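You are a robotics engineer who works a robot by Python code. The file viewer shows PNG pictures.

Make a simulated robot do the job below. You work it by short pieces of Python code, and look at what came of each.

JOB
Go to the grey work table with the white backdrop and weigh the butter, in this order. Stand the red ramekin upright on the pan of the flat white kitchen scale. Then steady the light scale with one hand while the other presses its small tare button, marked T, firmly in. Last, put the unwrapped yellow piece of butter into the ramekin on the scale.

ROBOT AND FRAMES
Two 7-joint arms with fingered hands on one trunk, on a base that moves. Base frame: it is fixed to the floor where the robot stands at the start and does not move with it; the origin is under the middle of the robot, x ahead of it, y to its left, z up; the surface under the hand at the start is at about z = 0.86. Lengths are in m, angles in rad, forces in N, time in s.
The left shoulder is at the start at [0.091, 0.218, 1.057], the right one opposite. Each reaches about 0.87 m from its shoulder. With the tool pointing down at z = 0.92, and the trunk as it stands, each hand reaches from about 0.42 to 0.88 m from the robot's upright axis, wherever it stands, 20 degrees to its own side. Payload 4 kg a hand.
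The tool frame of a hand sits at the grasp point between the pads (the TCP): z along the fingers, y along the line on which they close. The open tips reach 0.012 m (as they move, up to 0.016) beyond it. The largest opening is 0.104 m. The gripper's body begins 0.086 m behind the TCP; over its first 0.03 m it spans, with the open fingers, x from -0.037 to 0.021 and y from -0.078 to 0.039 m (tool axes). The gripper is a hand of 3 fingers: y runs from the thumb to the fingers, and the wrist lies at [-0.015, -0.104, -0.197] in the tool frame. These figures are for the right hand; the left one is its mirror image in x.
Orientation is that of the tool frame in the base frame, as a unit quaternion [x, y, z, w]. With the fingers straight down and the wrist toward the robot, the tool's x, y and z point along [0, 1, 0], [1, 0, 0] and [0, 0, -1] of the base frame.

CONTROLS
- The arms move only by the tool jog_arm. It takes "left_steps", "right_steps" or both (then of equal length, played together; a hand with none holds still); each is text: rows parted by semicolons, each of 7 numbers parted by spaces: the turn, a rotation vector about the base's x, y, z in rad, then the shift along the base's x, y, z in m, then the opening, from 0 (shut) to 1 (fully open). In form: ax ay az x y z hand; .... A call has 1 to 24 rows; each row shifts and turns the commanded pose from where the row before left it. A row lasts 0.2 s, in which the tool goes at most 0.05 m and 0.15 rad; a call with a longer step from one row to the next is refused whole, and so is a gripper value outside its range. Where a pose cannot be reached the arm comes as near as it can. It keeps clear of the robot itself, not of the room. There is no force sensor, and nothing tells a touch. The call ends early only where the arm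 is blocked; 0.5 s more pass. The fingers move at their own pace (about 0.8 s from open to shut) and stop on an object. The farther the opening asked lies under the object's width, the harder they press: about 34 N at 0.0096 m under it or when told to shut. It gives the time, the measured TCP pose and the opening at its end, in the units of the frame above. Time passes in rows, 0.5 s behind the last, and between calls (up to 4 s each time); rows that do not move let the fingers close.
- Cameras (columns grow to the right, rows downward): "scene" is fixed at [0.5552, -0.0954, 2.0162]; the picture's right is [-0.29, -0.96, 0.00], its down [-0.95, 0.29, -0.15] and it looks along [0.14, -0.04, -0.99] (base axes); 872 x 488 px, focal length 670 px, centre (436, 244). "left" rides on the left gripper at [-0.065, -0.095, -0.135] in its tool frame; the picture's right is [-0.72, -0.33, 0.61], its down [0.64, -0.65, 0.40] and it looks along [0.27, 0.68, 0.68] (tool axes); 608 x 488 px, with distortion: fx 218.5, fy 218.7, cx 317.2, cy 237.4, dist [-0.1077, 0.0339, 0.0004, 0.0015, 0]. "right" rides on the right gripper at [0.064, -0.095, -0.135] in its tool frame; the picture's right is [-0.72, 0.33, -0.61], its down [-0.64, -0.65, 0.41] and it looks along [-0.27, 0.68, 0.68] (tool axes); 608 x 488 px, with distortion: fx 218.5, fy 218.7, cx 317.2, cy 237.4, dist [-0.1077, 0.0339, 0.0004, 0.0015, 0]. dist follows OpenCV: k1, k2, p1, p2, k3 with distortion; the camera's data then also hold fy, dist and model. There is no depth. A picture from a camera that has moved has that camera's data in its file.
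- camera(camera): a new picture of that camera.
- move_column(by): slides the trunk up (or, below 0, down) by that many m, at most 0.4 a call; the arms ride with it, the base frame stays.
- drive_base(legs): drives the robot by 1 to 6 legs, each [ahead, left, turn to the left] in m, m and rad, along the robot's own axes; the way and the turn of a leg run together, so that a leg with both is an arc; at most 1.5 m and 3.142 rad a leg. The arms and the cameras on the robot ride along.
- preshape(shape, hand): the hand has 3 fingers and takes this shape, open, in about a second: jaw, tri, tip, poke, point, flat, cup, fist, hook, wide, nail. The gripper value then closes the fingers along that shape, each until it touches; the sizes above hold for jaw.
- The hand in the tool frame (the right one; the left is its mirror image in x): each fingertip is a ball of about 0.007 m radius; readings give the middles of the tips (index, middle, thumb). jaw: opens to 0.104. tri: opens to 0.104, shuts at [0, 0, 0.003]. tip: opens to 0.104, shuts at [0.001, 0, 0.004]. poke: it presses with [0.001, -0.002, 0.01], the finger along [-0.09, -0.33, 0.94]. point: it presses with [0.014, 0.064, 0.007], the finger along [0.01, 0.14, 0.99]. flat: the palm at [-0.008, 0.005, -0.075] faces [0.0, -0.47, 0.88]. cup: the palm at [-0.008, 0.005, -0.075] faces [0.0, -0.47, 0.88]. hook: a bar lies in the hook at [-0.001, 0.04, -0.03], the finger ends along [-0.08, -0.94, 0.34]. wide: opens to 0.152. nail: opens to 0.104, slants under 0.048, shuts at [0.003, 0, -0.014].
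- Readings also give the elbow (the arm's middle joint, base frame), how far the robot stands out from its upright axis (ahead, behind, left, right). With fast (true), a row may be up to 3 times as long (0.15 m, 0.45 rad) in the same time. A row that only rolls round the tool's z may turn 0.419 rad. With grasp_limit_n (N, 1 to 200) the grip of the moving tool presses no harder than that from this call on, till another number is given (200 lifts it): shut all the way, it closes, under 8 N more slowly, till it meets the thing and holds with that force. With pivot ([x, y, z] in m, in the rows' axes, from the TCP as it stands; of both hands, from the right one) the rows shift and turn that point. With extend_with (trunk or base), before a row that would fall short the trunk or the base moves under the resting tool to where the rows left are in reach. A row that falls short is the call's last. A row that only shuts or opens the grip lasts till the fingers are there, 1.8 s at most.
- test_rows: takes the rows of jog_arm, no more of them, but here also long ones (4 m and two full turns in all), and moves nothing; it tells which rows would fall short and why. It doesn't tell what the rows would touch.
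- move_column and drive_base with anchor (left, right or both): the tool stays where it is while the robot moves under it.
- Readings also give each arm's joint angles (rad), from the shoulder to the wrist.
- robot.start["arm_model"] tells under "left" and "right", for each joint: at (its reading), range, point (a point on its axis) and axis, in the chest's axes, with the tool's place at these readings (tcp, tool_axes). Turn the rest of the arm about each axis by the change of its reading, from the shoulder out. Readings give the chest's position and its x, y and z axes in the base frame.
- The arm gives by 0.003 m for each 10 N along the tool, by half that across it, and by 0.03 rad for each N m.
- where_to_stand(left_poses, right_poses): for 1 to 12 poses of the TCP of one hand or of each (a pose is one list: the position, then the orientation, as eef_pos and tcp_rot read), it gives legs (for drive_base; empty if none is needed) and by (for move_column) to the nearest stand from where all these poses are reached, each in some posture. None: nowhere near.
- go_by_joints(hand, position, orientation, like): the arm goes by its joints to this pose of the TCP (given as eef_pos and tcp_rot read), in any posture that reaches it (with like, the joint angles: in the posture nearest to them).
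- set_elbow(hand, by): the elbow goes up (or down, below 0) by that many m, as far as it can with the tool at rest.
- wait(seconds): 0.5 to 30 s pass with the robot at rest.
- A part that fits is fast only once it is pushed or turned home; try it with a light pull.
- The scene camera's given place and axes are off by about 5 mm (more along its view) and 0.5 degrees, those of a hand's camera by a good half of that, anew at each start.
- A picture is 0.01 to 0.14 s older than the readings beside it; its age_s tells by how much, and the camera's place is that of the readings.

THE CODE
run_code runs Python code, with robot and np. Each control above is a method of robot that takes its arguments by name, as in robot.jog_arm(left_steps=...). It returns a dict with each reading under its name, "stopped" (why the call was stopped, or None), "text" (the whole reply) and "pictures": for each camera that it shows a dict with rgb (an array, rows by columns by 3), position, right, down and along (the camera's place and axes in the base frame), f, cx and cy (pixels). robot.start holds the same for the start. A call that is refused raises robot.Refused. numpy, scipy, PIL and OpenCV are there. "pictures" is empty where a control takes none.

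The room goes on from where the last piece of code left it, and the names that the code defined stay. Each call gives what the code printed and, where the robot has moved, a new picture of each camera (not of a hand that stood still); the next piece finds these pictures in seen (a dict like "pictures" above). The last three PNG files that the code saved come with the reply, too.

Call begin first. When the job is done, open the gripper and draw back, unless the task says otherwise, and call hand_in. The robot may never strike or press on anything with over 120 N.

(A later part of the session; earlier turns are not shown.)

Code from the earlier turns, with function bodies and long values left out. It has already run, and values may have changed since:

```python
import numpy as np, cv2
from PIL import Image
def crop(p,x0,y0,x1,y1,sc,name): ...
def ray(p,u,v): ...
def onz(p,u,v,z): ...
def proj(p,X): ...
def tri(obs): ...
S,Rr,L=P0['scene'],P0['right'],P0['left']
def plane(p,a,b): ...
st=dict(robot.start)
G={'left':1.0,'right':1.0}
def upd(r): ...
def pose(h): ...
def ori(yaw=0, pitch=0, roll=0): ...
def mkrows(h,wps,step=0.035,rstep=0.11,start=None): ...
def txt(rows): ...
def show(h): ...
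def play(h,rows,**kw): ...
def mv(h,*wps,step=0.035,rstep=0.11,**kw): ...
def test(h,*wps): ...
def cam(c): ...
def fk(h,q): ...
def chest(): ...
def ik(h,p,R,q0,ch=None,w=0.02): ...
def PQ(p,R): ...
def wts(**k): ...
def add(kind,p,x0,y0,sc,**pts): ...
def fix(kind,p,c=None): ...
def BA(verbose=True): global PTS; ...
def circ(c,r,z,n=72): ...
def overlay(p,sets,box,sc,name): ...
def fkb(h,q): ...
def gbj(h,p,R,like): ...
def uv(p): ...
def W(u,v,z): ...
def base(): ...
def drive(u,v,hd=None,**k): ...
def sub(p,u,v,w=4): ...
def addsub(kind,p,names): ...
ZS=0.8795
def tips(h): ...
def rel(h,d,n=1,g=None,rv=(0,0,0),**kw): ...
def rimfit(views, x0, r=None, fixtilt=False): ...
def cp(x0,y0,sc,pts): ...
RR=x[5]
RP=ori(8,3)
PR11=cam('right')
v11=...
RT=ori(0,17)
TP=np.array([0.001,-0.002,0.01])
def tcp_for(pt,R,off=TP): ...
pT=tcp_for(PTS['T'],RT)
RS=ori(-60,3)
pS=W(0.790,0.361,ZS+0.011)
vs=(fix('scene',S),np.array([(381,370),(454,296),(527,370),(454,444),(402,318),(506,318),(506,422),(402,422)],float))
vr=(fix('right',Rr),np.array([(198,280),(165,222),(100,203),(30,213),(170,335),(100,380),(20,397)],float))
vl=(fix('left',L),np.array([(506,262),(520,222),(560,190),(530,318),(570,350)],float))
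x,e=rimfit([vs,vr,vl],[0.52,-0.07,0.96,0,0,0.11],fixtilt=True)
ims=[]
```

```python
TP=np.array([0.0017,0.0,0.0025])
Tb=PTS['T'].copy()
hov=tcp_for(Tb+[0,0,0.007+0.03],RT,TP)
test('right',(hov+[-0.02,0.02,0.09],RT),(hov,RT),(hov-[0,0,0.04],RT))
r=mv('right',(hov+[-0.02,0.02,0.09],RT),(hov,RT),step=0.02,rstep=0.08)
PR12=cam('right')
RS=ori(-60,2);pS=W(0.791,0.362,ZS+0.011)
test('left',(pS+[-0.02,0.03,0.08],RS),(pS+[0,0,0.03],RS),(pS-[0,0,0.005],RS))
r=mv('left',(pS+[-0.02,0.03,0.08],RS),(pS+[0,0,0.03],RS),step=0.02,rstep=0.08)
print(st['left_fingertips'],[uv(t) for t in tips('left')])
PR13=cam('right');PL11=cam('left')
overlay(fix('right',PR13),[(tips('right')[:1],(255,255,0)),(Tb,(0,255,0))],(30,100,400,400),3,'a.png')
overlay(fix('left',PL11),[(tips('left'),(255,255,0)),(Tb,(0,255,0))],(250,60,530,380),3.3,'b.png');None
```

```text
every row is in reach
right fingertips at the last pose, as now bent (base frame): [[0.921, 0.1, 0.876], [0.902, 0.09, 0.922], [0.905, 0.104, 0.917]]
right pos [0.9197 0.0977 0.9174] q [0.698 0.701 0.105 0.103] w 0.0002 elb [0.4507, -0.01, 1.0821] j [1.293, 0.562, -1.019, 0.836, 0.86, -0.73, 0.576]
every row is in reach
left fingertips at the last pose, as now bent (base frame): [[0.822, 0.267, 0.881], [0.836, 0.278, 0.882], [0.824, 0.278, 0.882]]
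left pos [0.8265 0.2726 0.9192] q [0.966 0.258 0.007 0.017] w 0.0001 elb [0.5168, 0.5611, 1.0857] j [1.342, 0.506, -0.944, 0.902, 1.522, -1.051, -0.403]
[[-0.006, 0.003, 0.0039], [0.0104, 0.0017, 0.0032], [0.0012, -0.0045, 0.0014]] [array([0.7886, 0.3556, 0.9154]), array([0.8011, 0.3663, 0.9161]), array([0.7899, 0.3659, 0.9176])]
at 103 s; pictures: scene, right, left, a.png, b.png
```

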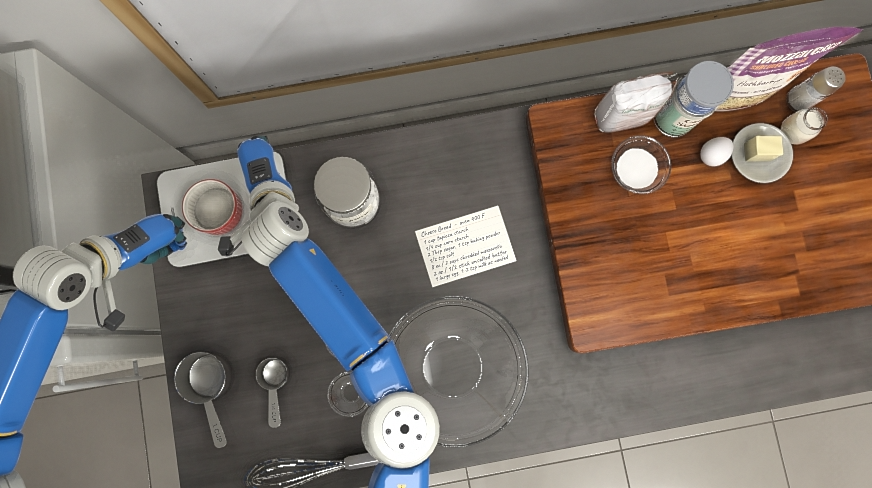

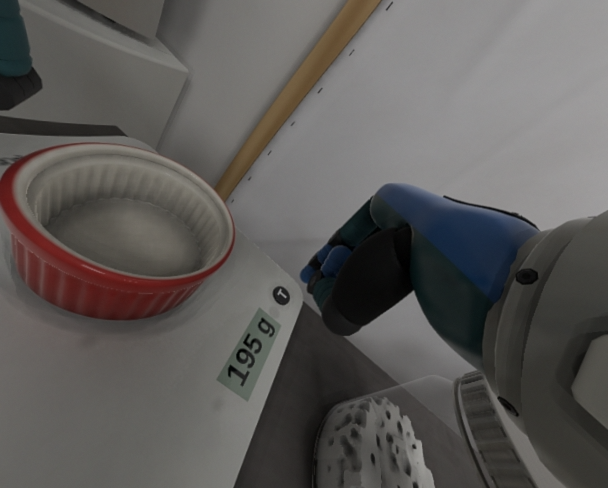

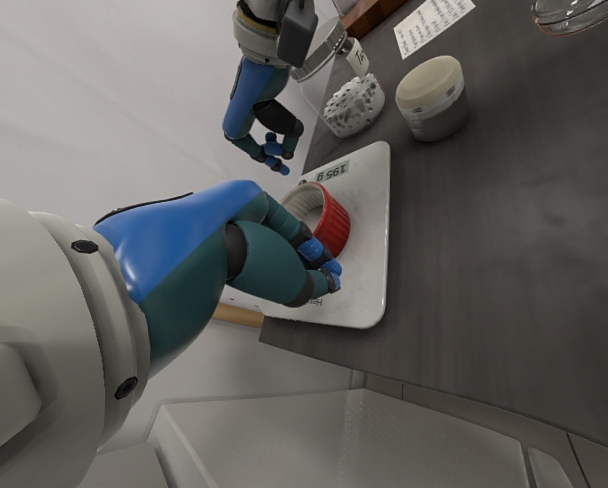

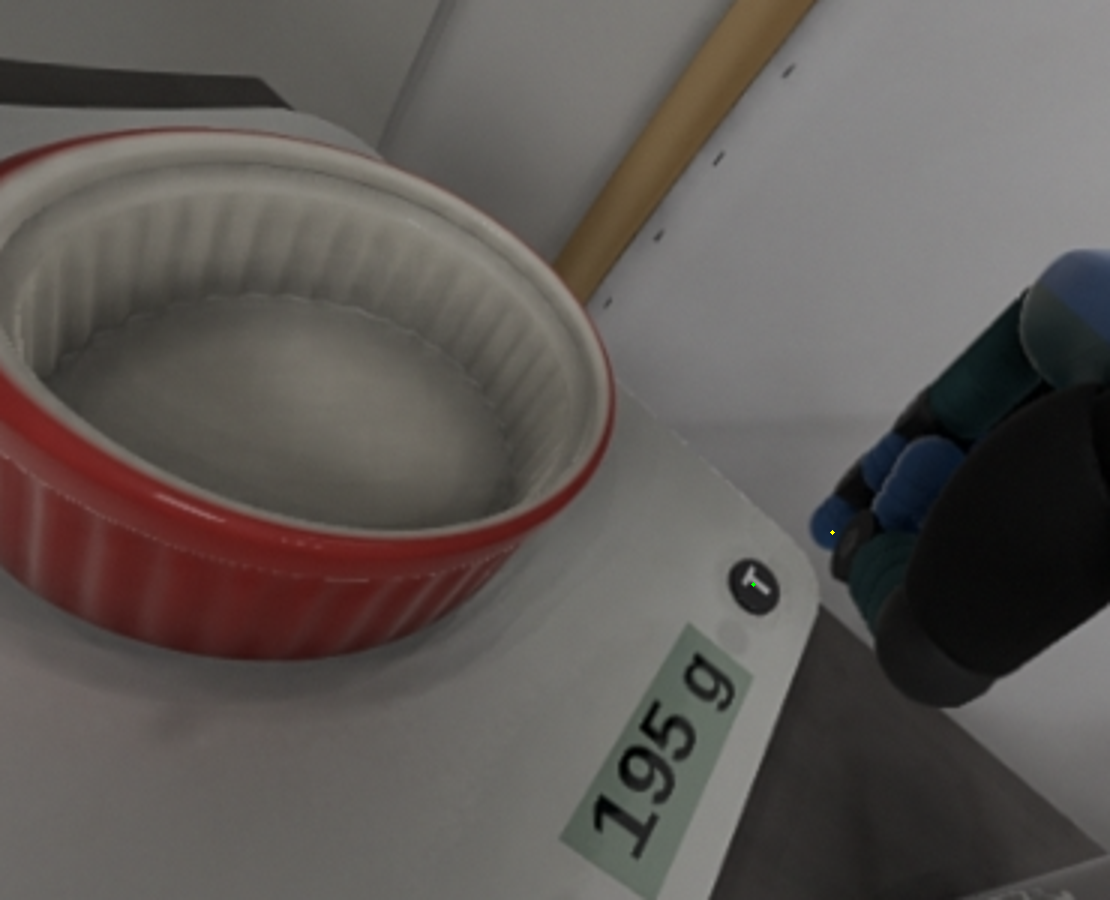

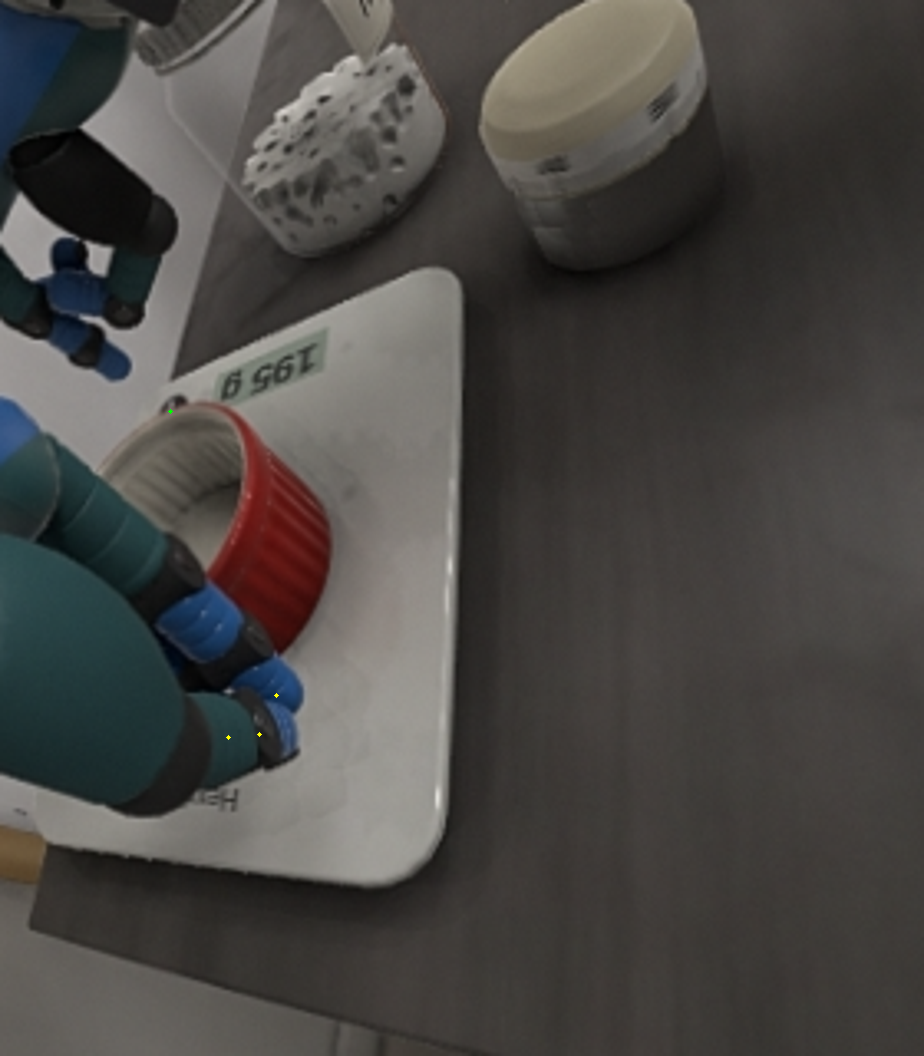

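```python
rel('left',[0,0,-0.025],n=5)
ims=[];ims2=[]
for i in range(4):
    print([uv(t) for t in tips('left')],st['left_fingertips'])
    ims.append(overlay(cam('right'),[],(200,270,320,410),2.5,None));ims2.append(overlay(cam('left'),[],(270,190,390,330),2.5,None))
    if i<3: rel('left',[0,0,-0.002])
Image.fromarray(np.vstack([np.hstack(ims),np.hstack(ims2)])).save('a.png')
```

```text
left pos [0.8259 0.2716 0.8928] q [0.966 0.258 0.006 0.017] w 0.0001 elb [0.5152, 0.5615, 1.0723] j [1.306, 0.492, -0.948, 0.895, 1.508, -1.019, -0.419]
[array([0.7881, 0.3545, 0.889 ]), array([0.8006, 0.3653, 0.8897]), array([0.7895, 0.3649, 0.8912])] [[-0.006, 0.003, 0.0039], [0.0104, 0.0017, 0.0032], [0.0012, -0.0045, 0.0014]]
left pos [0.8256 0.2731 0.8931] q [0.966 0.258 0.007 0.017] w 0.0001 elb [0.5154, 0.5613, 1.0709] j [1.302, 0.492, -0.948, 0.899, 1.504, -1.018, -0.417]
[array([0.7877, 0.356 , 0.8893]), array([0.8001, 0.3667, 0.89  ]), array([0.789 , 0.3663, 0.8915])] [[-0.006, 0.003, 0.0039], [0.0104, 0.0017, 0.0032], [0.0012, -0.0045, 0.0014]]
left pos [0.8253 0.2731 0.8906] q [0.966 0.258 0.007 0.017] w 0.0001 elb [0.5127, 0.5596, 1.0689] j [1.299, 0.49, -0.948, 0.899, 1.504, -1.014, -0.419]
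[array([0.7874, 0.3559, 0.8868]), array([0.7998, 0.3667, 0.8875]), array([0.7887, 0.3663, 0.889 ])] [[-0.006, 0.003, 0.0039], [0.0104, 0.0017, 0.0032], [0.0012, -0.0045, 0.0014]]
left pos [0.8249 0.2737 0.8896] q [0.966 0.258 0.007 0.017] w 0.0001 elb [0.5127, 0.5596, 1.0689] j [1.297, 0.49, -0.948, 0.897, 1.503, -1.012, -0.421]
[array([0.7869, 0.3565, 0.8858]), array([0.7994, 0.3673, 0.8865]), array([0.7882, 0.3669, 0.888 ])] [[-0.006, 0.003, 0.0039], [0.0104, 0.0017, 0.0032], [0.0012, -0.0045, 0.0014]]
at 106 s; pictures: scene, left, a.png
```

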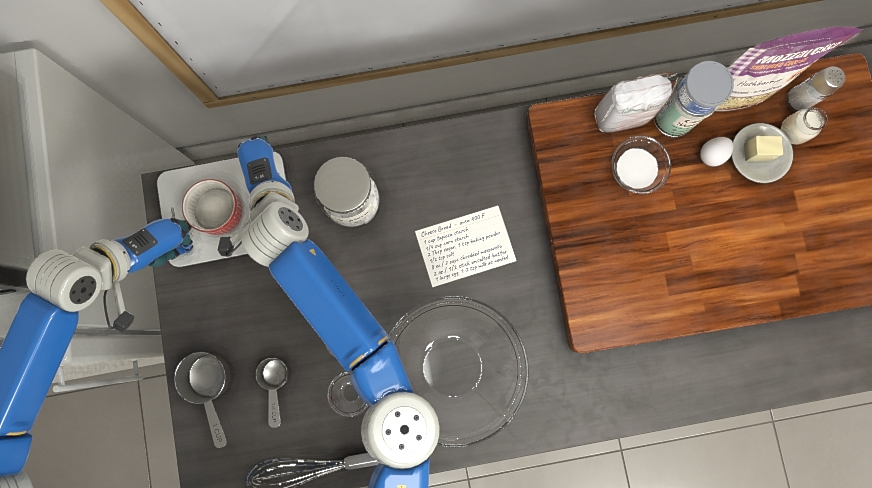

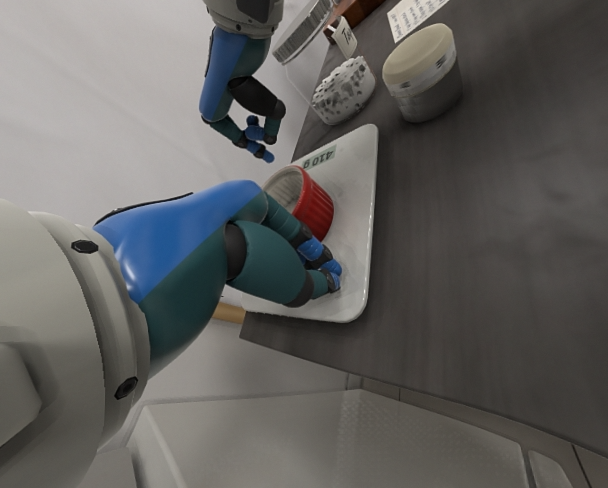

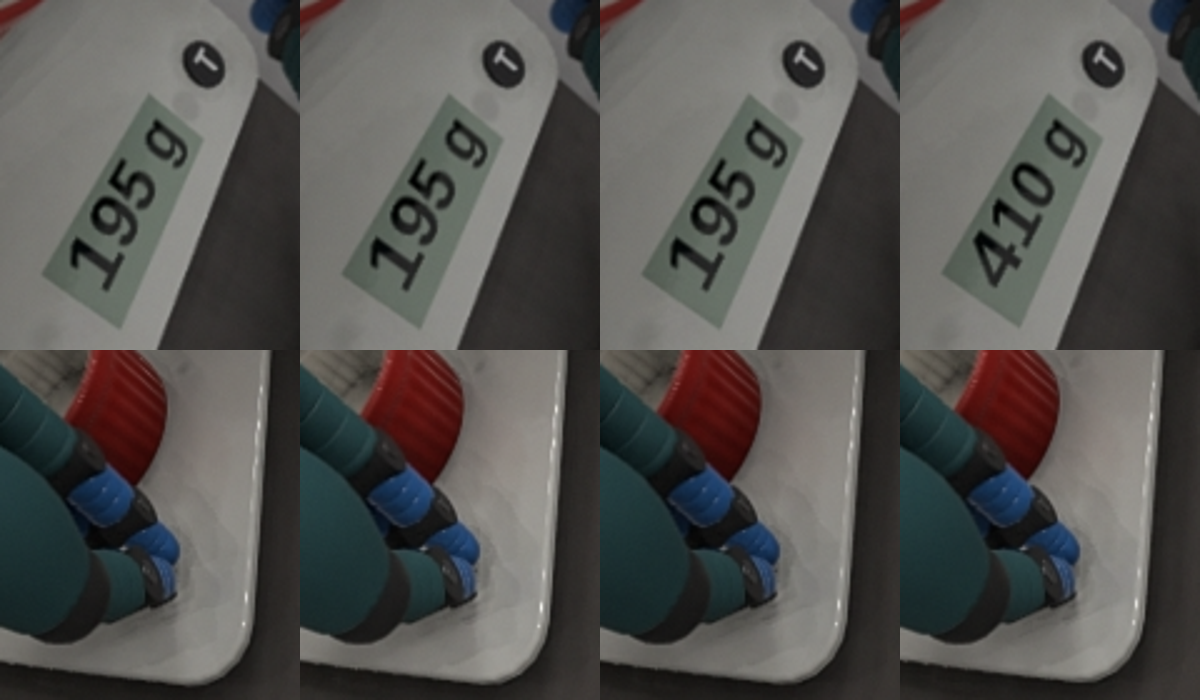

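```python
rel('left',[0,0,0.045],n=5)
r=mv('left',(W(0.74,0.43,0.97),None),step=0.02)
RS=ori(38.7,0,-33)
pS=W(0.7825,0.3745,0.879)
for p in (pS,pS+[0,0,0.05]):
    q,e,er,pts=ik('left',p,RS,np.array([1.0,1.0,-0.8,1.5,1.0,-1.0,1.3]));print(q,e,er,np.array([uv(a) for a in pts[3:]]),'cam',uv(p+RS.apply([-0.065,-0.095,-0.135])))
test('left',(W(0.70,0.45,0.98),ori(-10,0,-15)),(W(0.73,0.42,0.96),RS),(pS+[0,0,0.03],RS),(pS,RS))
crop(cam('right'),0,100,330,420,3,'a.png')
```

```text
left pos [0.8275 0.2742 0.9325] q [0.966 0.258 0.007 0.017] w 0.0001 elb [0.5155, 0.5619, 1.0922] j [1.37, 0.52, -0.96, 0.904, 1.548, -1.063, -0.394]
left pos [0.7813 0.346  0.9705] q [0.966 0.258 0.006 0.017] w 0.0001 elb [0.4987, 0.6556, 1.0976] j [1.276, 0.805, -0.895, 1.309, 1.562, -1.136, -0.26]
[ 1.0995  0.5082 -0.9624  1.4299  0.4008 -1.3593  2.0224] 0.0 0.0 [[0.429  0.6398 1.0084]
 [0.5077 0.5677 1.0095]
 [0.6238 0.3857 1.0363]
 [0.6641 0.3921 0.9994]] cam [0.7019 0.3208 1.0276]
[ 1.1789  0.5427 -0.9436  1.4633  0.4825 -1.4245  2.0014] 0.0 0.0 [[0.4376 0.6429 1.0367]
 [0.5144 0.5695 1.0463]
 [0.6238 0.3857 1.0863]
 [0.6641 0.3921 1.0494]] cam [0.7019 0.3208 1.0776]
every row is in reach
left fingertips at the last pose, as now bent (base frame): [[0.825, 0.282, 0.879], [0.814, 0.292, 0.871], [0.814, 0.282, 0.877]]
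at 109 s; pictures: scene, left, a.png
```

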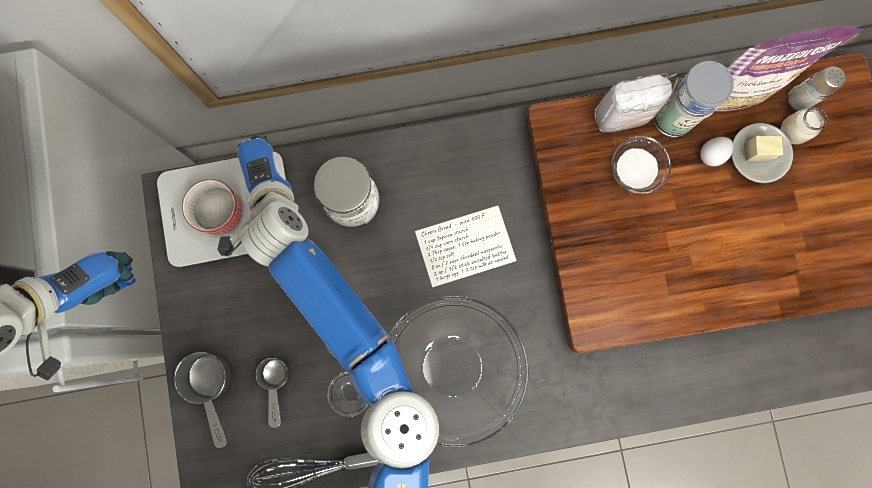

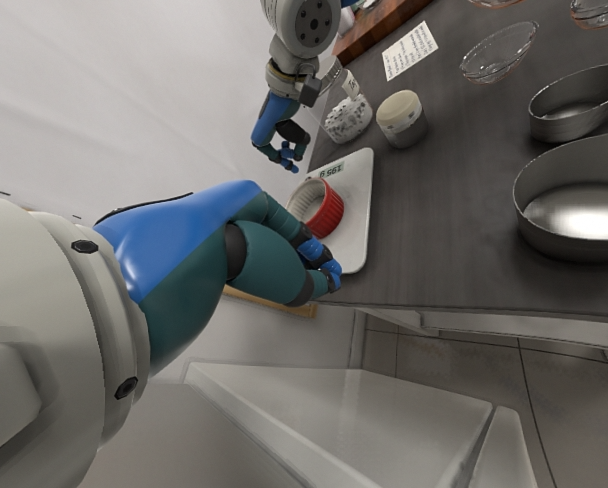

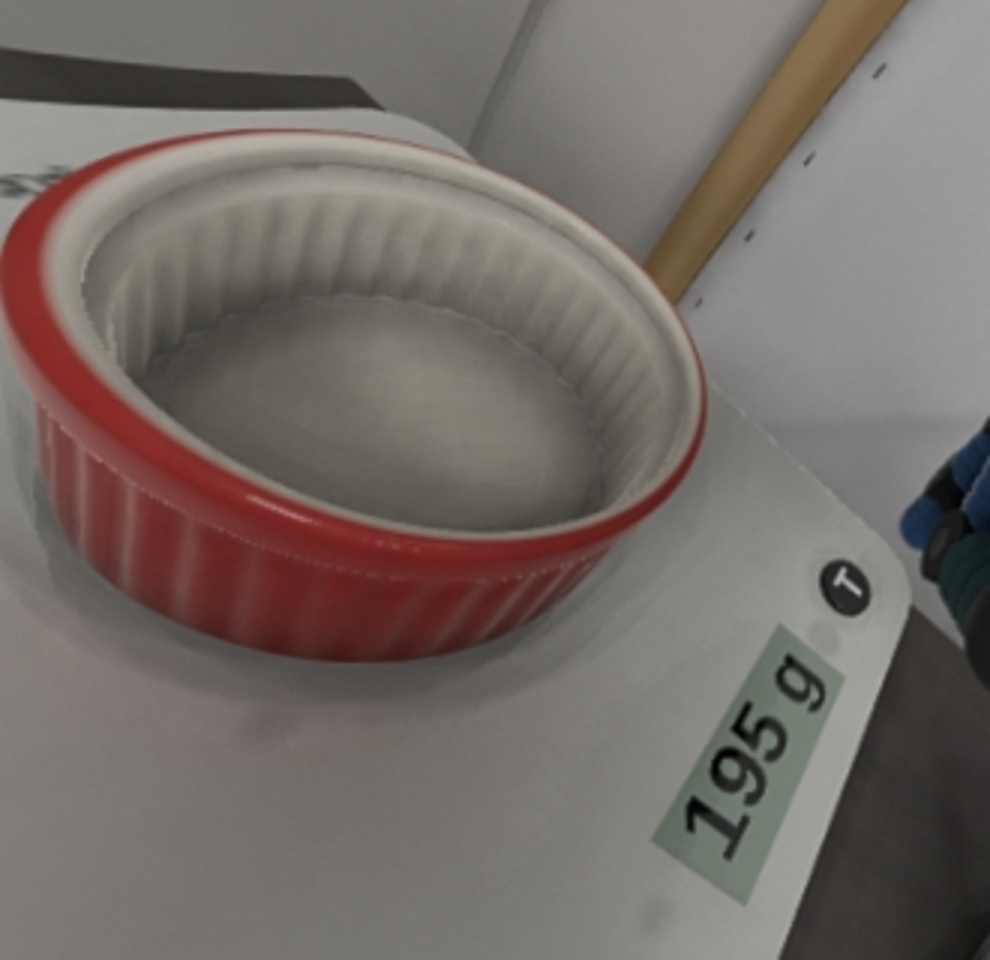

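```python
RS=ori(38.7,0,-36)
r=upd(robot.preshape(shape='tip',hand='left'));G['left']=1.0;print(st['left_fingertips'],st['left_grip_width'])
r=mv('left',(W(0.70,0.45,0.98),ori(-10,0,-18)),(W(0.73,0.42,0.96),RS,0.8),step=0.02,rstep=0.1)
print(st['left_fingertips'],st['left_grip_width'])
r=mv('left',(W(0.7825,0.3745,0.91),RS,0.8),step=0.012)
print(st['left_fingertips'],[uv(t) for t in tips('left')])
PL12=cam('left')
def outline(z):
    pts=[];u0,u1,v0,v1,r=0.762,0.933,0.174,0.395,0.025
    for (cu,cv,a0) in [(u1-r,v1-r,0),(u0+r,v1-r,90),(u0+r,v0+r,180),(u1-r,v0+r,270)]:
        for a in np.radians(a0+np.linspace(0,90,7)): pts.append(W(cu+r*np.cos(a),cv+r*np.sin(a),z))
    for t in np.linspace(0,1,15): pts+= [W(u0,v0+r+t*(v1-v0-2*r),z),W(u0+r+t*(u1-u0-2*r),v1,z)]
    return np.array(pts)
overlay(fix('left',PL12),[(tips('left'),(255,255,0)),(outline(ZS),(0,255,0))],(220,120,560,420),3.2,'a.png');None
```

```text
[[-0.0013, 0.0513, 0.0049], [0.0087, -0.0041, -0.0466], [0.0007, -0.0532, 0.0037]] 0.0957
left pos [0.7706 0.3343 0.9606] q [ 0.41   0.857 -0.133  0.281] w 0.0834 elb [0.4868, 0.665, 1.0591] j [1.148, 0.791, -0.955, 1.817, 0.565, -1.487, 2.133]
[[0.0001, 0.0485, 0.0032], [0.0094, -0.0031, -0.0475], [0.0003, -0.0499, 0.0023]] 0.0834
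left pos [0.8183 0.2872 0.9093] q [ 0.414  0.856 -0.133  0.278] w 0.0834 elb [0.4997, 0.6088, 1.0421] j [1.171, 0.602, -1.037, 1.513, 0.48, -1.335, 2.114]
[[0.0001, 0.0485, 0.0032], [0.0094, -0.0031, -0.0475], [0.0003, -0.0499, 0.0023]] [array([0.8176, 0.4081, 0.9068]), array([0.7546, 0.3982, 0.9422]), array([0.7472, 0.3394, 0.9071])]
at 117 s; pictures: scene, left, a.png
```

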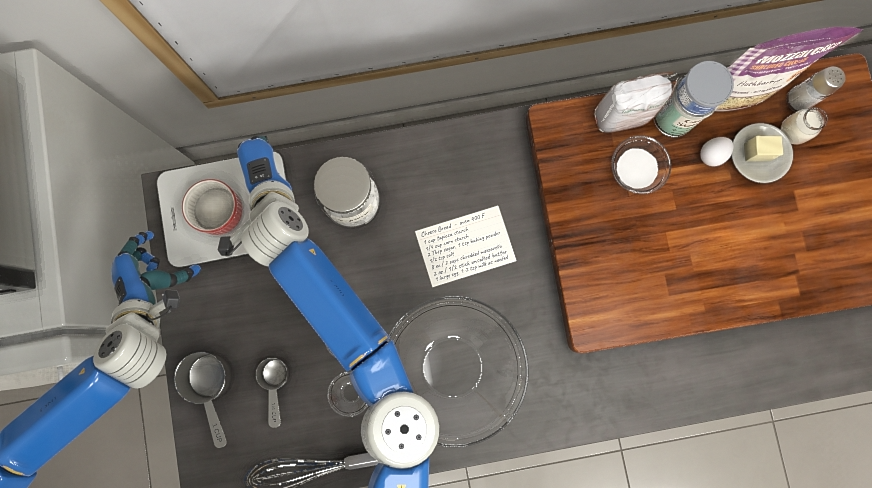

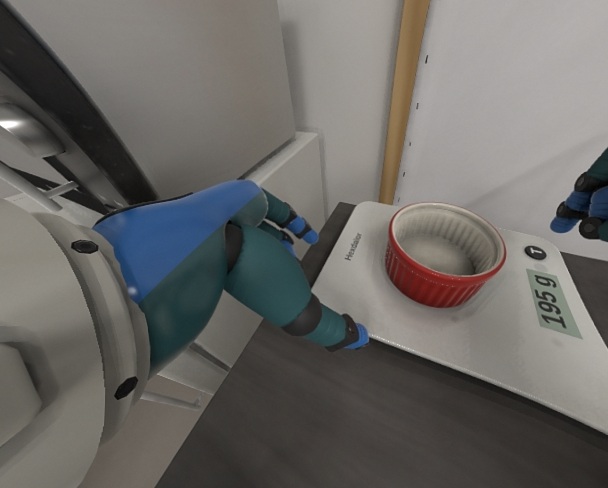

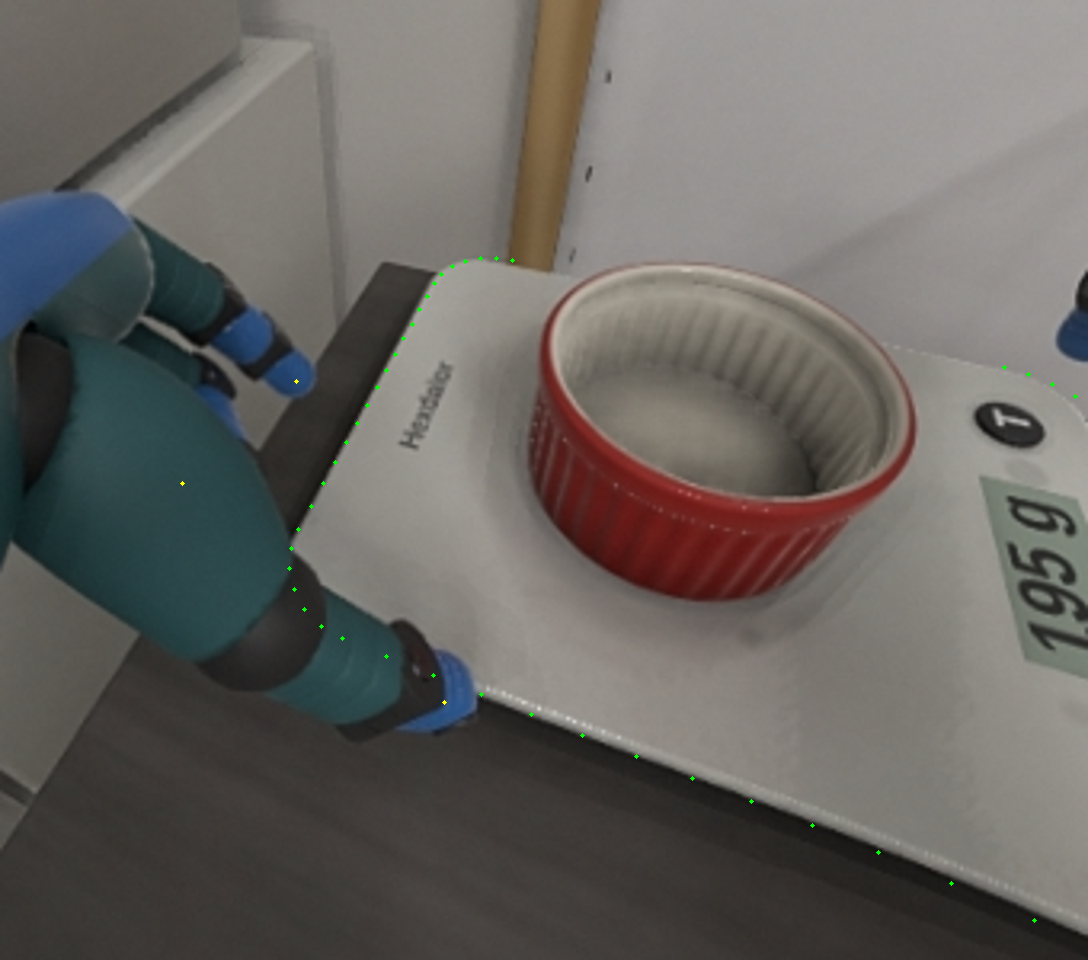

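```python
r=mv('left',(W(0.784,0.3755,0.889),RS),step=0.007)
r=mv('left',(W(0.784,0.3755,0.8785),RS),step=0.004)
print([uv(t) for t in tips('left')])
ims=[overlay(cam('left'),[],(270,190,608,380),1.8,None)]
for w in (0.072,0.067,0.063):
    rel('left',[0,0,0],g=w/0.104,grasp_limit_n=5);rel('left',[0,0,0],g=w/0.104)
    print(w,st['left_fingertips'],[uv(t) for t in tips('left')[[0,2]]])
    ims.append(overlay(cam('left'),[],(270,190,608,380),1.8,None))
Image.fromarray(np.vstack([np.hstack(ims[:2]),np.hstack(ims[2:])])).save('a.png')
```

```text
left pos [0.8193 0.2886 0.8888] q [ 0.411  0.858 -0.133  0.278] w 0.0834 elb [0.501, 0.6068, 1.0284] j [1.147, 0.583, -1.047, 1.487, 0.449, -1.314, 2.128]
left pos [0.8229 0.2867 0.8784] q [ 0.411  0.858 -0.133  0.278] w 0.0834 elb [0.4988, 0.6007, 1.0254] j [1.134, 0.569, -1.054, 1.464, 0.433, -1.295, 2.131]
[array([0.822 , 0.4084, 0.8758]), array([0.7591, 0.3981, 0.9114]), array([0.752 , 0.3391, 0.8763])]
left pos [0.8226 0.2863 0.8786] q [ 0.411  0.858 -0.133  0.277] w 0.0714 elb [0.4988, 0.6007, 1.0254] j [1.134, 0.569, -1.054, 1.464, 0.433, -1.295, 2.131]
left pos [0.8226 0.2863 0.8787] q [ 0.411  0.858 -0.133  0.278] w 0.0708 elb [0.4988, 0.6007, 1.0254] j [1.134, 0.569, -1.054, 1.464, 0.433, -1.295, 2.131]
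0.072 [[0.0006, 0.0417, 0.0032], [0.0087, -0.0029, -0.0469], [-0.0002, -0.0435, 0.0029]] [array([0.8166, 0.4034, 0.8758]), array([0.7568, 0.3427, 0.8765])]
left pos [0.8218 0.2871 0.8793] q [ 0.411  0.858 -0.133  0.277] w 0.0663 elb [0.4988, 0.6007, 1.0254] j [1.134, 0.569, -1.054, 1.466, 0.433, -1.295, 2.131]
left pos [0.8217 0.287  0.8794] q [ 0.411  0.858 -0.133  0.277] w 0.0684 elb [0.4988, 0.6007, 1.0254] j [1.134, 0.569, -1.054, 1.466, 0.433, -1.295, 2.131]
0.067 [[0.0002, 0.0399, 0.0041], [0.0087, -0.0029, -0.0469], [-0.0004, -0.0434, 0.0035]] [array([0.815 , 0.4021, 0.8759]), array([0.7563, 0.343 , 0.8768])]
left pos [0.8216 0.2875 0.8796] q [ 0.411  0.858 -0.133  0.278] w 0.0638 elb [0.4988, 0.6007, 1.0254] j [1.134, 0.569, -1.054, 1.466, 0.433, -1.295, 2.131]
left pos [0.8218 0.2875 0.8794] q [ 0.411  0.858 -0.133  0.278] w 0.0636 elb [0.4988, 0.6007, 1.0254] j [1.134, 0.569, -1.054, 1.466, 0.433, -1.295, 2.131]
0.063 [[-0.0005, 0.0369, 0.0036], [0.0091, -0.003, -0.0545], [0.0012, -0.042, 0.002]] [array([0.8131, 0.4003, 0.8768]), array([0.7558, 0.346 , 0.8771])]
at 123 s; pictures: scene, left, a.png
```

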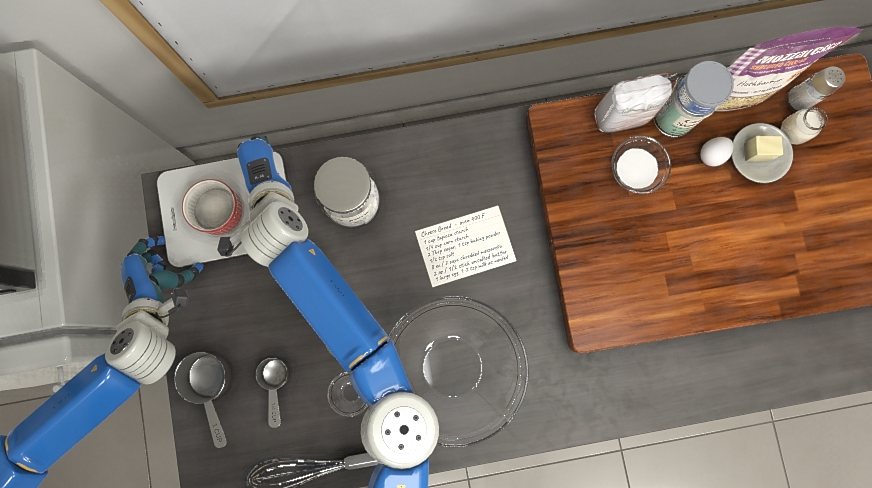

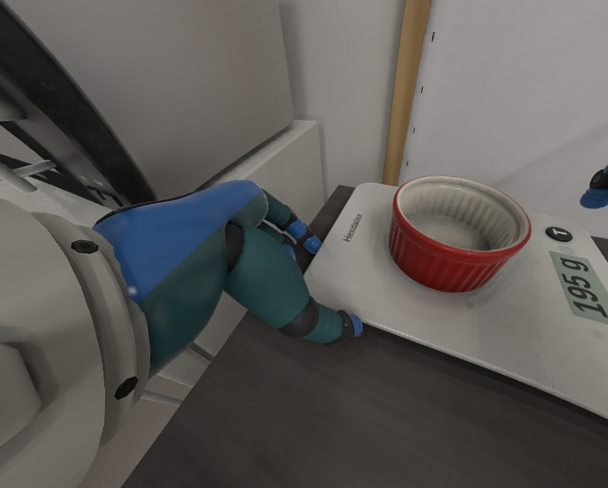

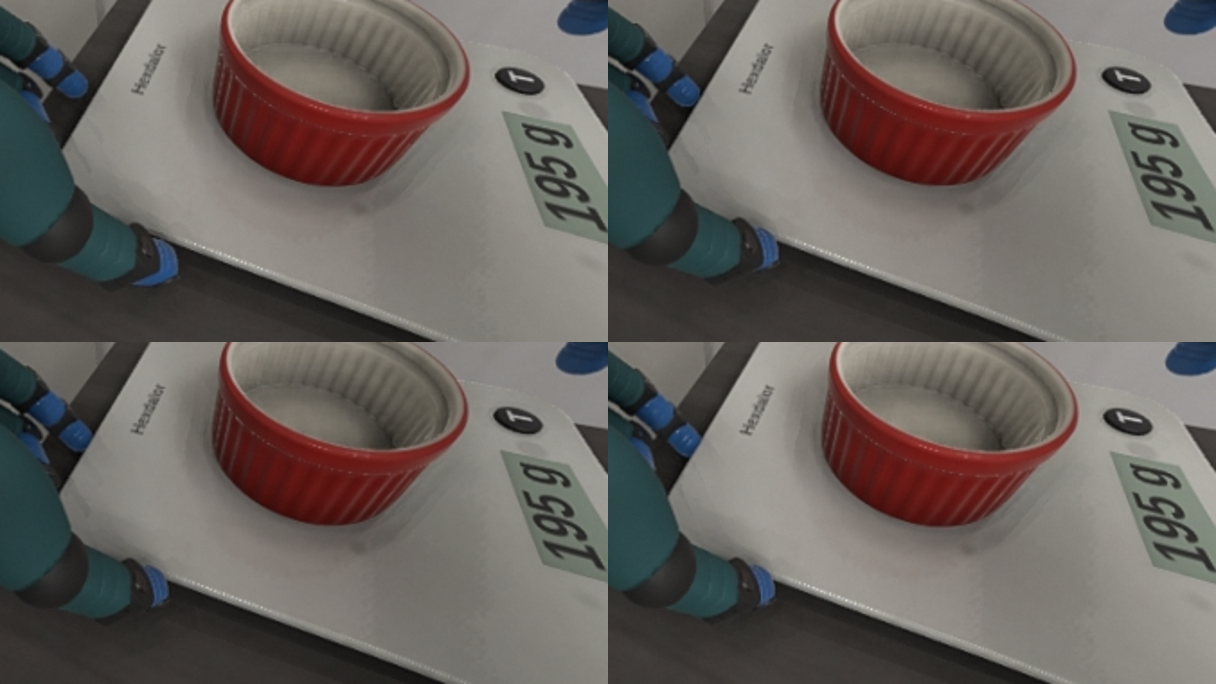

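```python
def findT(kind,p,guess=None,z=0.8803,rad=16):
    P=fix(kind,p);g=Tb if guess is None else guess
    # rectify the neighbourhood onto the plate's plane and take the dark disc's centre
    s=0.0002;n=160;a=(np.arange(n)-n/2+.5)*s
    A,B=np.meshgrid(a,a);X=np.c_[g[0]+A.ravel(),g[1]+B.ravel(),np.full(n*n,z)]
    U=proj(P,X)-0.5
    im=cv2.remap(cv2.cvtColor(p['rgb'],cv2.COLOR_RGB2GRAY),U[:,0].reshape(n,n).astype(np.float32),U[:,1].reshape(n,n).astype(np.float32),cv2.INTER_LINEAR)
    m=(im<0.65*np.median(im)).astype(np.uint8)
    cs,_=cv2.findContours(m,cv2.RETR_EXTERNAL,cv2.CHAIN_APPROX_NONE)
    c=max(cs,key=lambda c:cv2.contourArea(c)-1e5*(np.linalg.norm(c.mean(0)[0]-n/2)>45));(cx,cy),r=cv2.minEnclosingCircle(c)
    return np.array([g[0]+(cx+.5-n/2)*s,g[1]+(cy+.5-n/2)*s,z]),r*s
print('before',findT('right',PR13),findT('left',PL12))
print('now',findT('right',cam('right')),findT('left',cam('left')))
w=0.0595
rel('left',[0,0,0],g=w/0.104,grasp_limit_n=5);rel('left',[0,0,0],g=w/0.104)
print(w,st['left_fingertips'],[uv(t) for t in tips('left')[[0,2]]])
a,b=cam('right'),cam('left')
print('after',findT('right',a),findT('left',b))
crop(b,260,190,400,370,6,'a.png');crop(cam('scene'),110,140,310,310,5,'b.png')
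```

```text
before (array([0.921 , 0.0997, 0.8803]), 0.009808689117431641) (array([0.9203, 0.103 , 0.8803]), 0.010236900329589843)
now (array([0.9203, 0.1   , 0.8803]), 0.009790957641601563) (array([0.92  , 0.1038, 0.8803]), 0.010499543762207032)
left pos [0.8216 0.2875 0.8794] q [ 0.411  0.858 -0.133  0.278] w 0.0614 elb [0.4988, 0.6007, 1.0254] j [1.134, 0.569, -1.054, 1.466, 0.433, -1.297, 2.131]
left pos [0.8216 0.2876 0.8794] q [ 0.411  0.858 -0.133  0.278] w 0.0615 elb [0.4988, 0.6007, 1.0254] j [1.134, 0.569, -1.054, 1.466, 0.431, -1.297, 2.131]
0.0595 [[-0.0001, 0.0367, 0.0038], [0.0087, -0.0029, -0.0568], [0.0006, -0.0406, 0.0031]] [array([0.8126, 0.4004, 0.8764]), array([0.7574, 0.3463, 0.8765])]
after (array([0.9203, 0.0999, 0.8803]), 0.009798999023437501) (array([0.92  , 0.1038, 0.8803]), 0.01056482162475586)
at 124 s; pictures: scene, a.png, b.png
```

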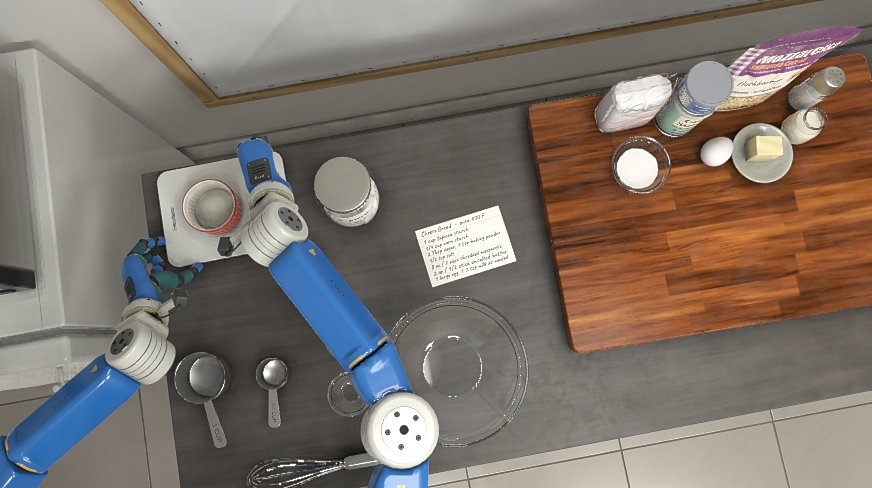

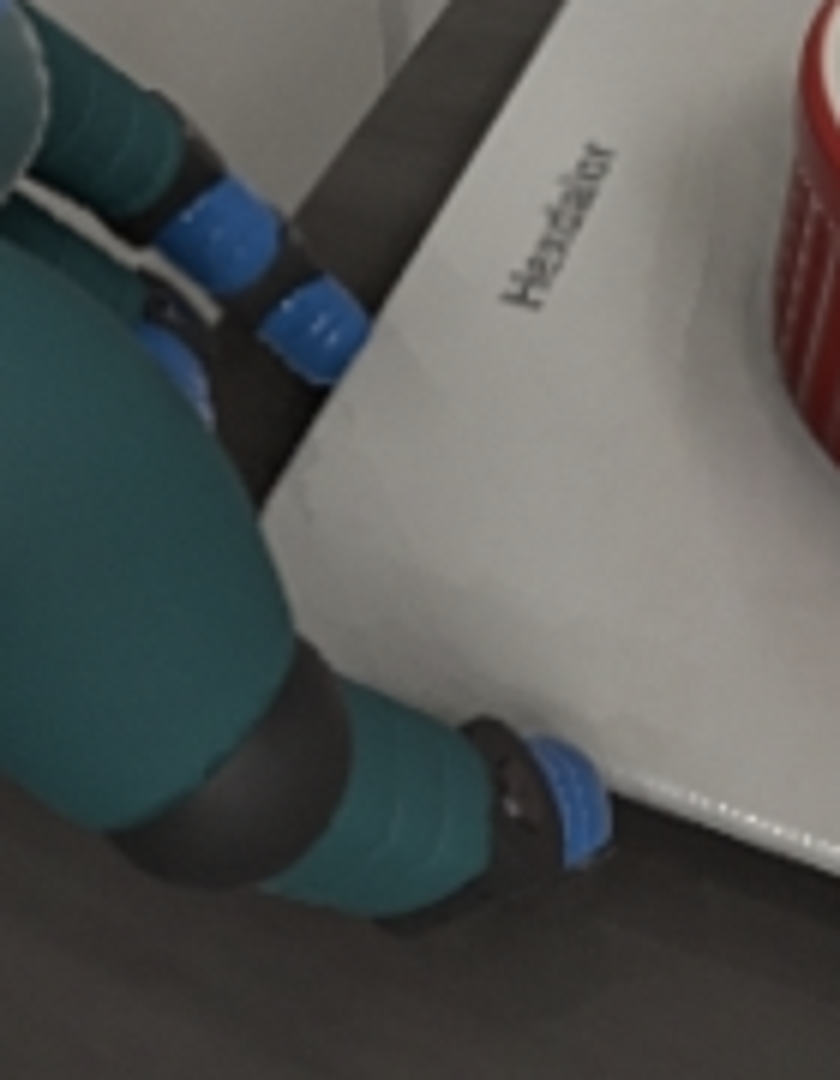

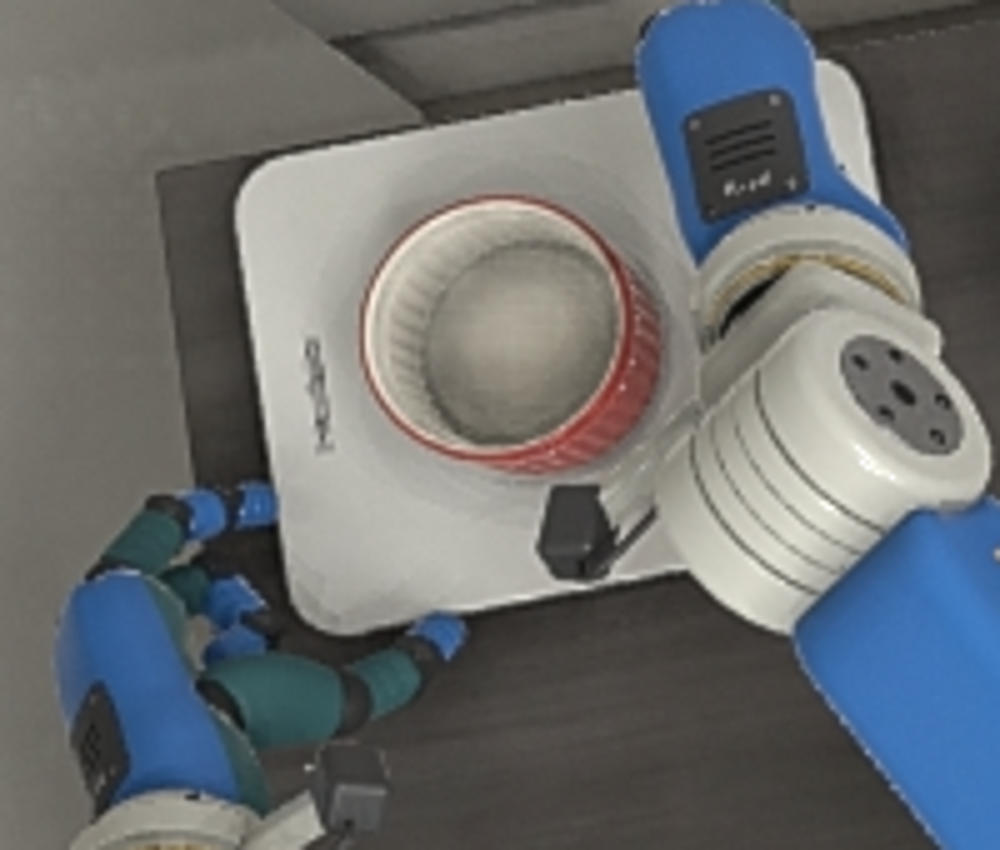

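```python
w=0.056
rel('left',[0,0,0],g=w/0.104,grasp_limit_n=8);rel('left',[0,0,0],g=w/0.104)
print(st['left_fingertips'])
r=robot.camera(camera='right');print(r.keys());a=r['pictures']['right']
Tn,_=findT('right',a);show('right');tp=tips('right')[0];print(Tn,tp,st['right_fingertips'])
d=Tn+[0,0,0.007+0.008]-tp;print(d)
rel('right',d,n=4)
a,b=cam('right'),cam('left');print(tips('right')[0],findT('left',b),st['left_grip_width'])
i1=overlay(fix('right',a),[],(230,230,350,410),5,None);i2=overlay(fix('left',b),[],(508,160,608,340),5,None)
Image.fromarray(np.hstack([i1,i2])).save('a.png')
```

```text
left pos [0.8215 0.2876 0.8792] q [ 0.411  0.858 -0.133  0.278] w 0.0612 elb [0.4988, 0.6007, 1.0254] j [1.134, 0.569, -1.054, 1.468, 0.433, -1.297, 2.131]
left pos [0.8215 0.2877 0.8791] q [ 0.411  0.858 -0.133  0.278] w 0.0602 elb [0.4988, 0.6007, 1.0254] j [1.134, 0.571, -1.054, 1.468, 0.433, -1.297, 2.131]
[[0.0005, 0.0353, 0.0035], [0.0083, -0.0028, -0.0577], [0.001, -0.04, 0.0023]]
dict_keys(['stopped', 'text', 'taken', 'pictures'])
right pos [0.9185 0.0987 0.919 ] q [0.699 0.7   0.104 0.103] w 0.0002 elb [0.4535, -0.0101, 1.0782] j [1.304, 0.567, -1.018, 0.845, 0.866, -0.742, 0.578]
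[0.9217 0.0993 0.8803] [0.9192 0.1004 0.9166] [[0.0017, 0.0, 0.0025], [-0.0082, -0.0038, -0.0466], [0.0058, -0.003, -0.0408]]
[ 0.0025 -0.0011 -0.0213]
right pos [0.9213 0.0964 0.8967] q [0.698 0.7   0.105 0.103] w 0.0002 elb [0.4504, -0.0053, 1.0697] j [1.281, 0.541, -1.019, 0.799, 0.855, -0.7, 0.565]
[0.922  0.0981 0.8943] (array([0.9189, 0.1016, 0.8803]), 0.010448464965820314) 0.0585
at 127 s; pictures: scene, right, a.png
```

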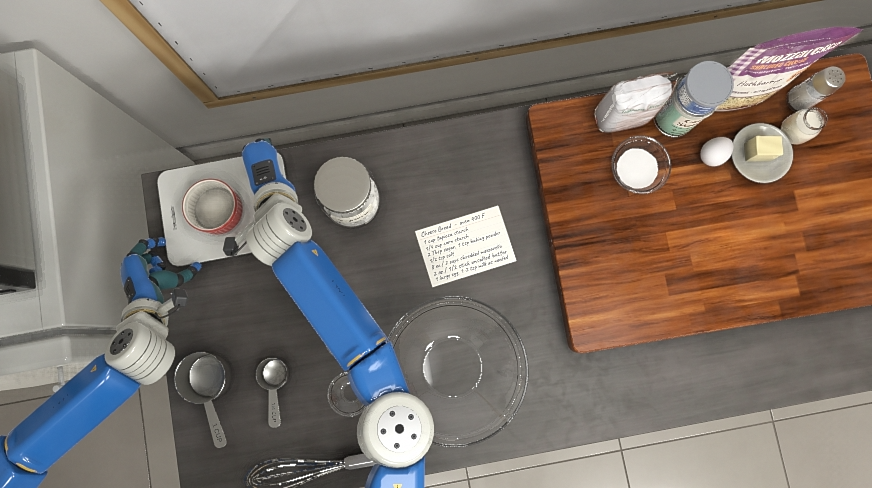

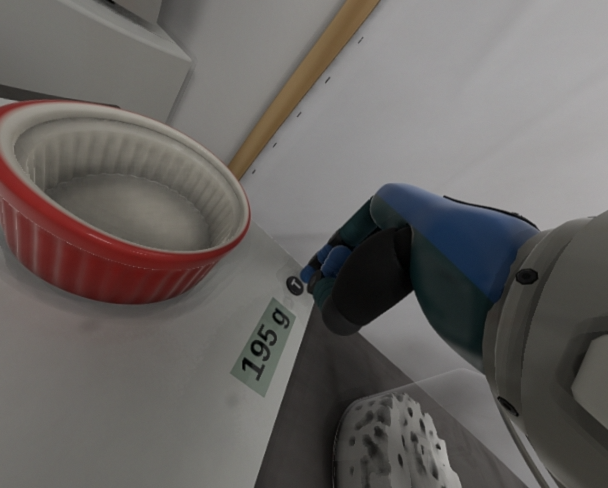

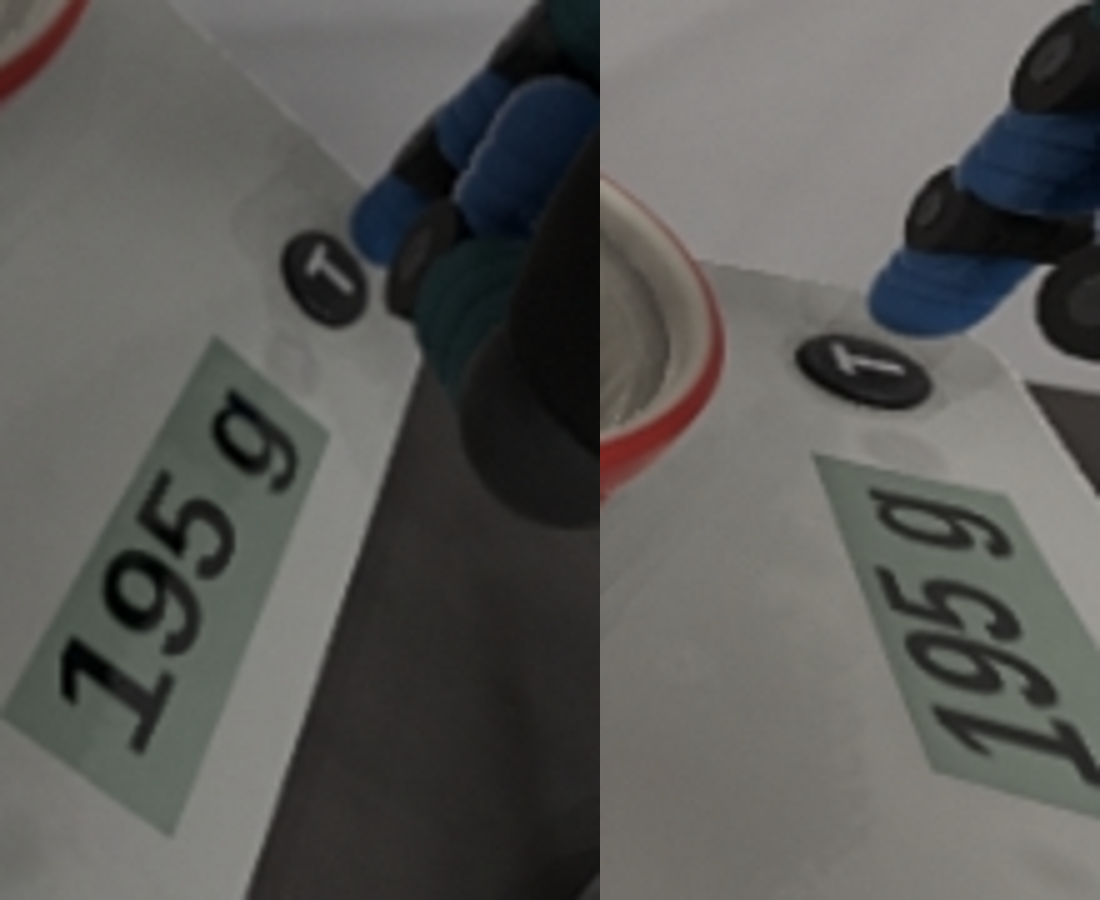

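```python
A,B=fix('right',a),fix('left',b)
tT=tri([(A,230+324/5,230+277/5),(B,508+(865-600)/5,160+368/5)]);tF=tri([(A,230+387/5,230+220/5),(B,508+(922-600)/5,160+293/5)])
print(tT,tF,tF[0]-tT[0])
print(findT('right',a,z=0.881),tips('right')[0])
print(onz(A,230+324/5,230+277/5,0.881),onz(A,230+387/5,230+220/5,0.8943))
print(onz(B,508+(865-600)/5,160+368/5,0.881),onz(B,508+(922-600)/5,160+293/5,0.8943))
```

```text
(array([0.9209, 0.0994, 0.8792]), [0.0002, 0.0002]) (array([0.9259, 0.0985, 0.893 ]), [0.0001, 0.0001]) [ 0.0049 -0.0009  0.0138]
(array([0.9189, 0.0999, 0.881 ]), 0.009625717163085938) [0.922  0.0981 0.8943]
[0.9187 0.1003 0.881 ] [0.9241 0.0992 0.8943]
[0.9188 0.1012 0.881 ] [0.9241 0.1    0.8943]
at 127 s; pictures: none, as the robot has not moved
```

```python
rel('right',[-0.004,0.001,-0.003],n=2)
ims=[]
def snap():
    b=cam('left');print('  tip',tips('right')[0],st['right_fingertips'][0],'Lw',st['left_grip_width'],'t',st['clock'])
    ims.append(overlay(b,[],(508,170,608,340),3,None))
snap()
for dz in (-0.004,-0.002,-0.002):
    rel('right',[0,0,dz],n=2);snap()
Image.fromarray(np.hstack(ims)).save('a.png')
```

```text
right pos [0.918  0.0973 0.8957] q [0.698 0.7   0.105 0.103] w 0.0002 elb [0.451, -0.0075, 1.0647] j [1.271, 0.555, -1.021, 0.84, 0.834, -0.71, 0.595]
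  tip [0.9187 0.099  0.8933] [0.0017, 0.0, 0.0025] Lw 0.0585 t 127.4
right pos [0.9183 0.0987 0.8908] q [0.699 0.7   0.104 0.103] w 0.0002 elb [0.4488, -0.0065, 1.0608] j [1.267, 0.548, -1.021, 0.827, 0.833, -0.703, 0.593]
  tip [0.919  0.1004 0.8884] [0.0017, 0.0, 0.0025] Lw 0.0585 t 128.1
right pos [0.918  0.0971 0.8891] q [0.699 0.7   0.104 0.103] w 0.0002 elb [0.4495, -0.009, 1.0621] j [1.262, 0.548, -1.021, 0.827, 0.827, -0.698, 0.595]
  tip [0.9187 0.0988 0.8867] [0.0017, 0.0, 0.0025] Lw 0.0582 t 129.7
right pos [0.918  0.0973 0.886 ] q [0.698 0.701 0.106 0.104] w 0.0002 elb [0.4495, -0.009, 1.0621] j [1.262, 0.545, -1.021, 0.822, 0.831, -0.693, 0.592]
  tip [0.9187 0.099  0.8836] [0.0017, 0.0, 0.0025] Lw 0.0581 t 130.2
at 130 s; pictures: scene, right, a.png
```

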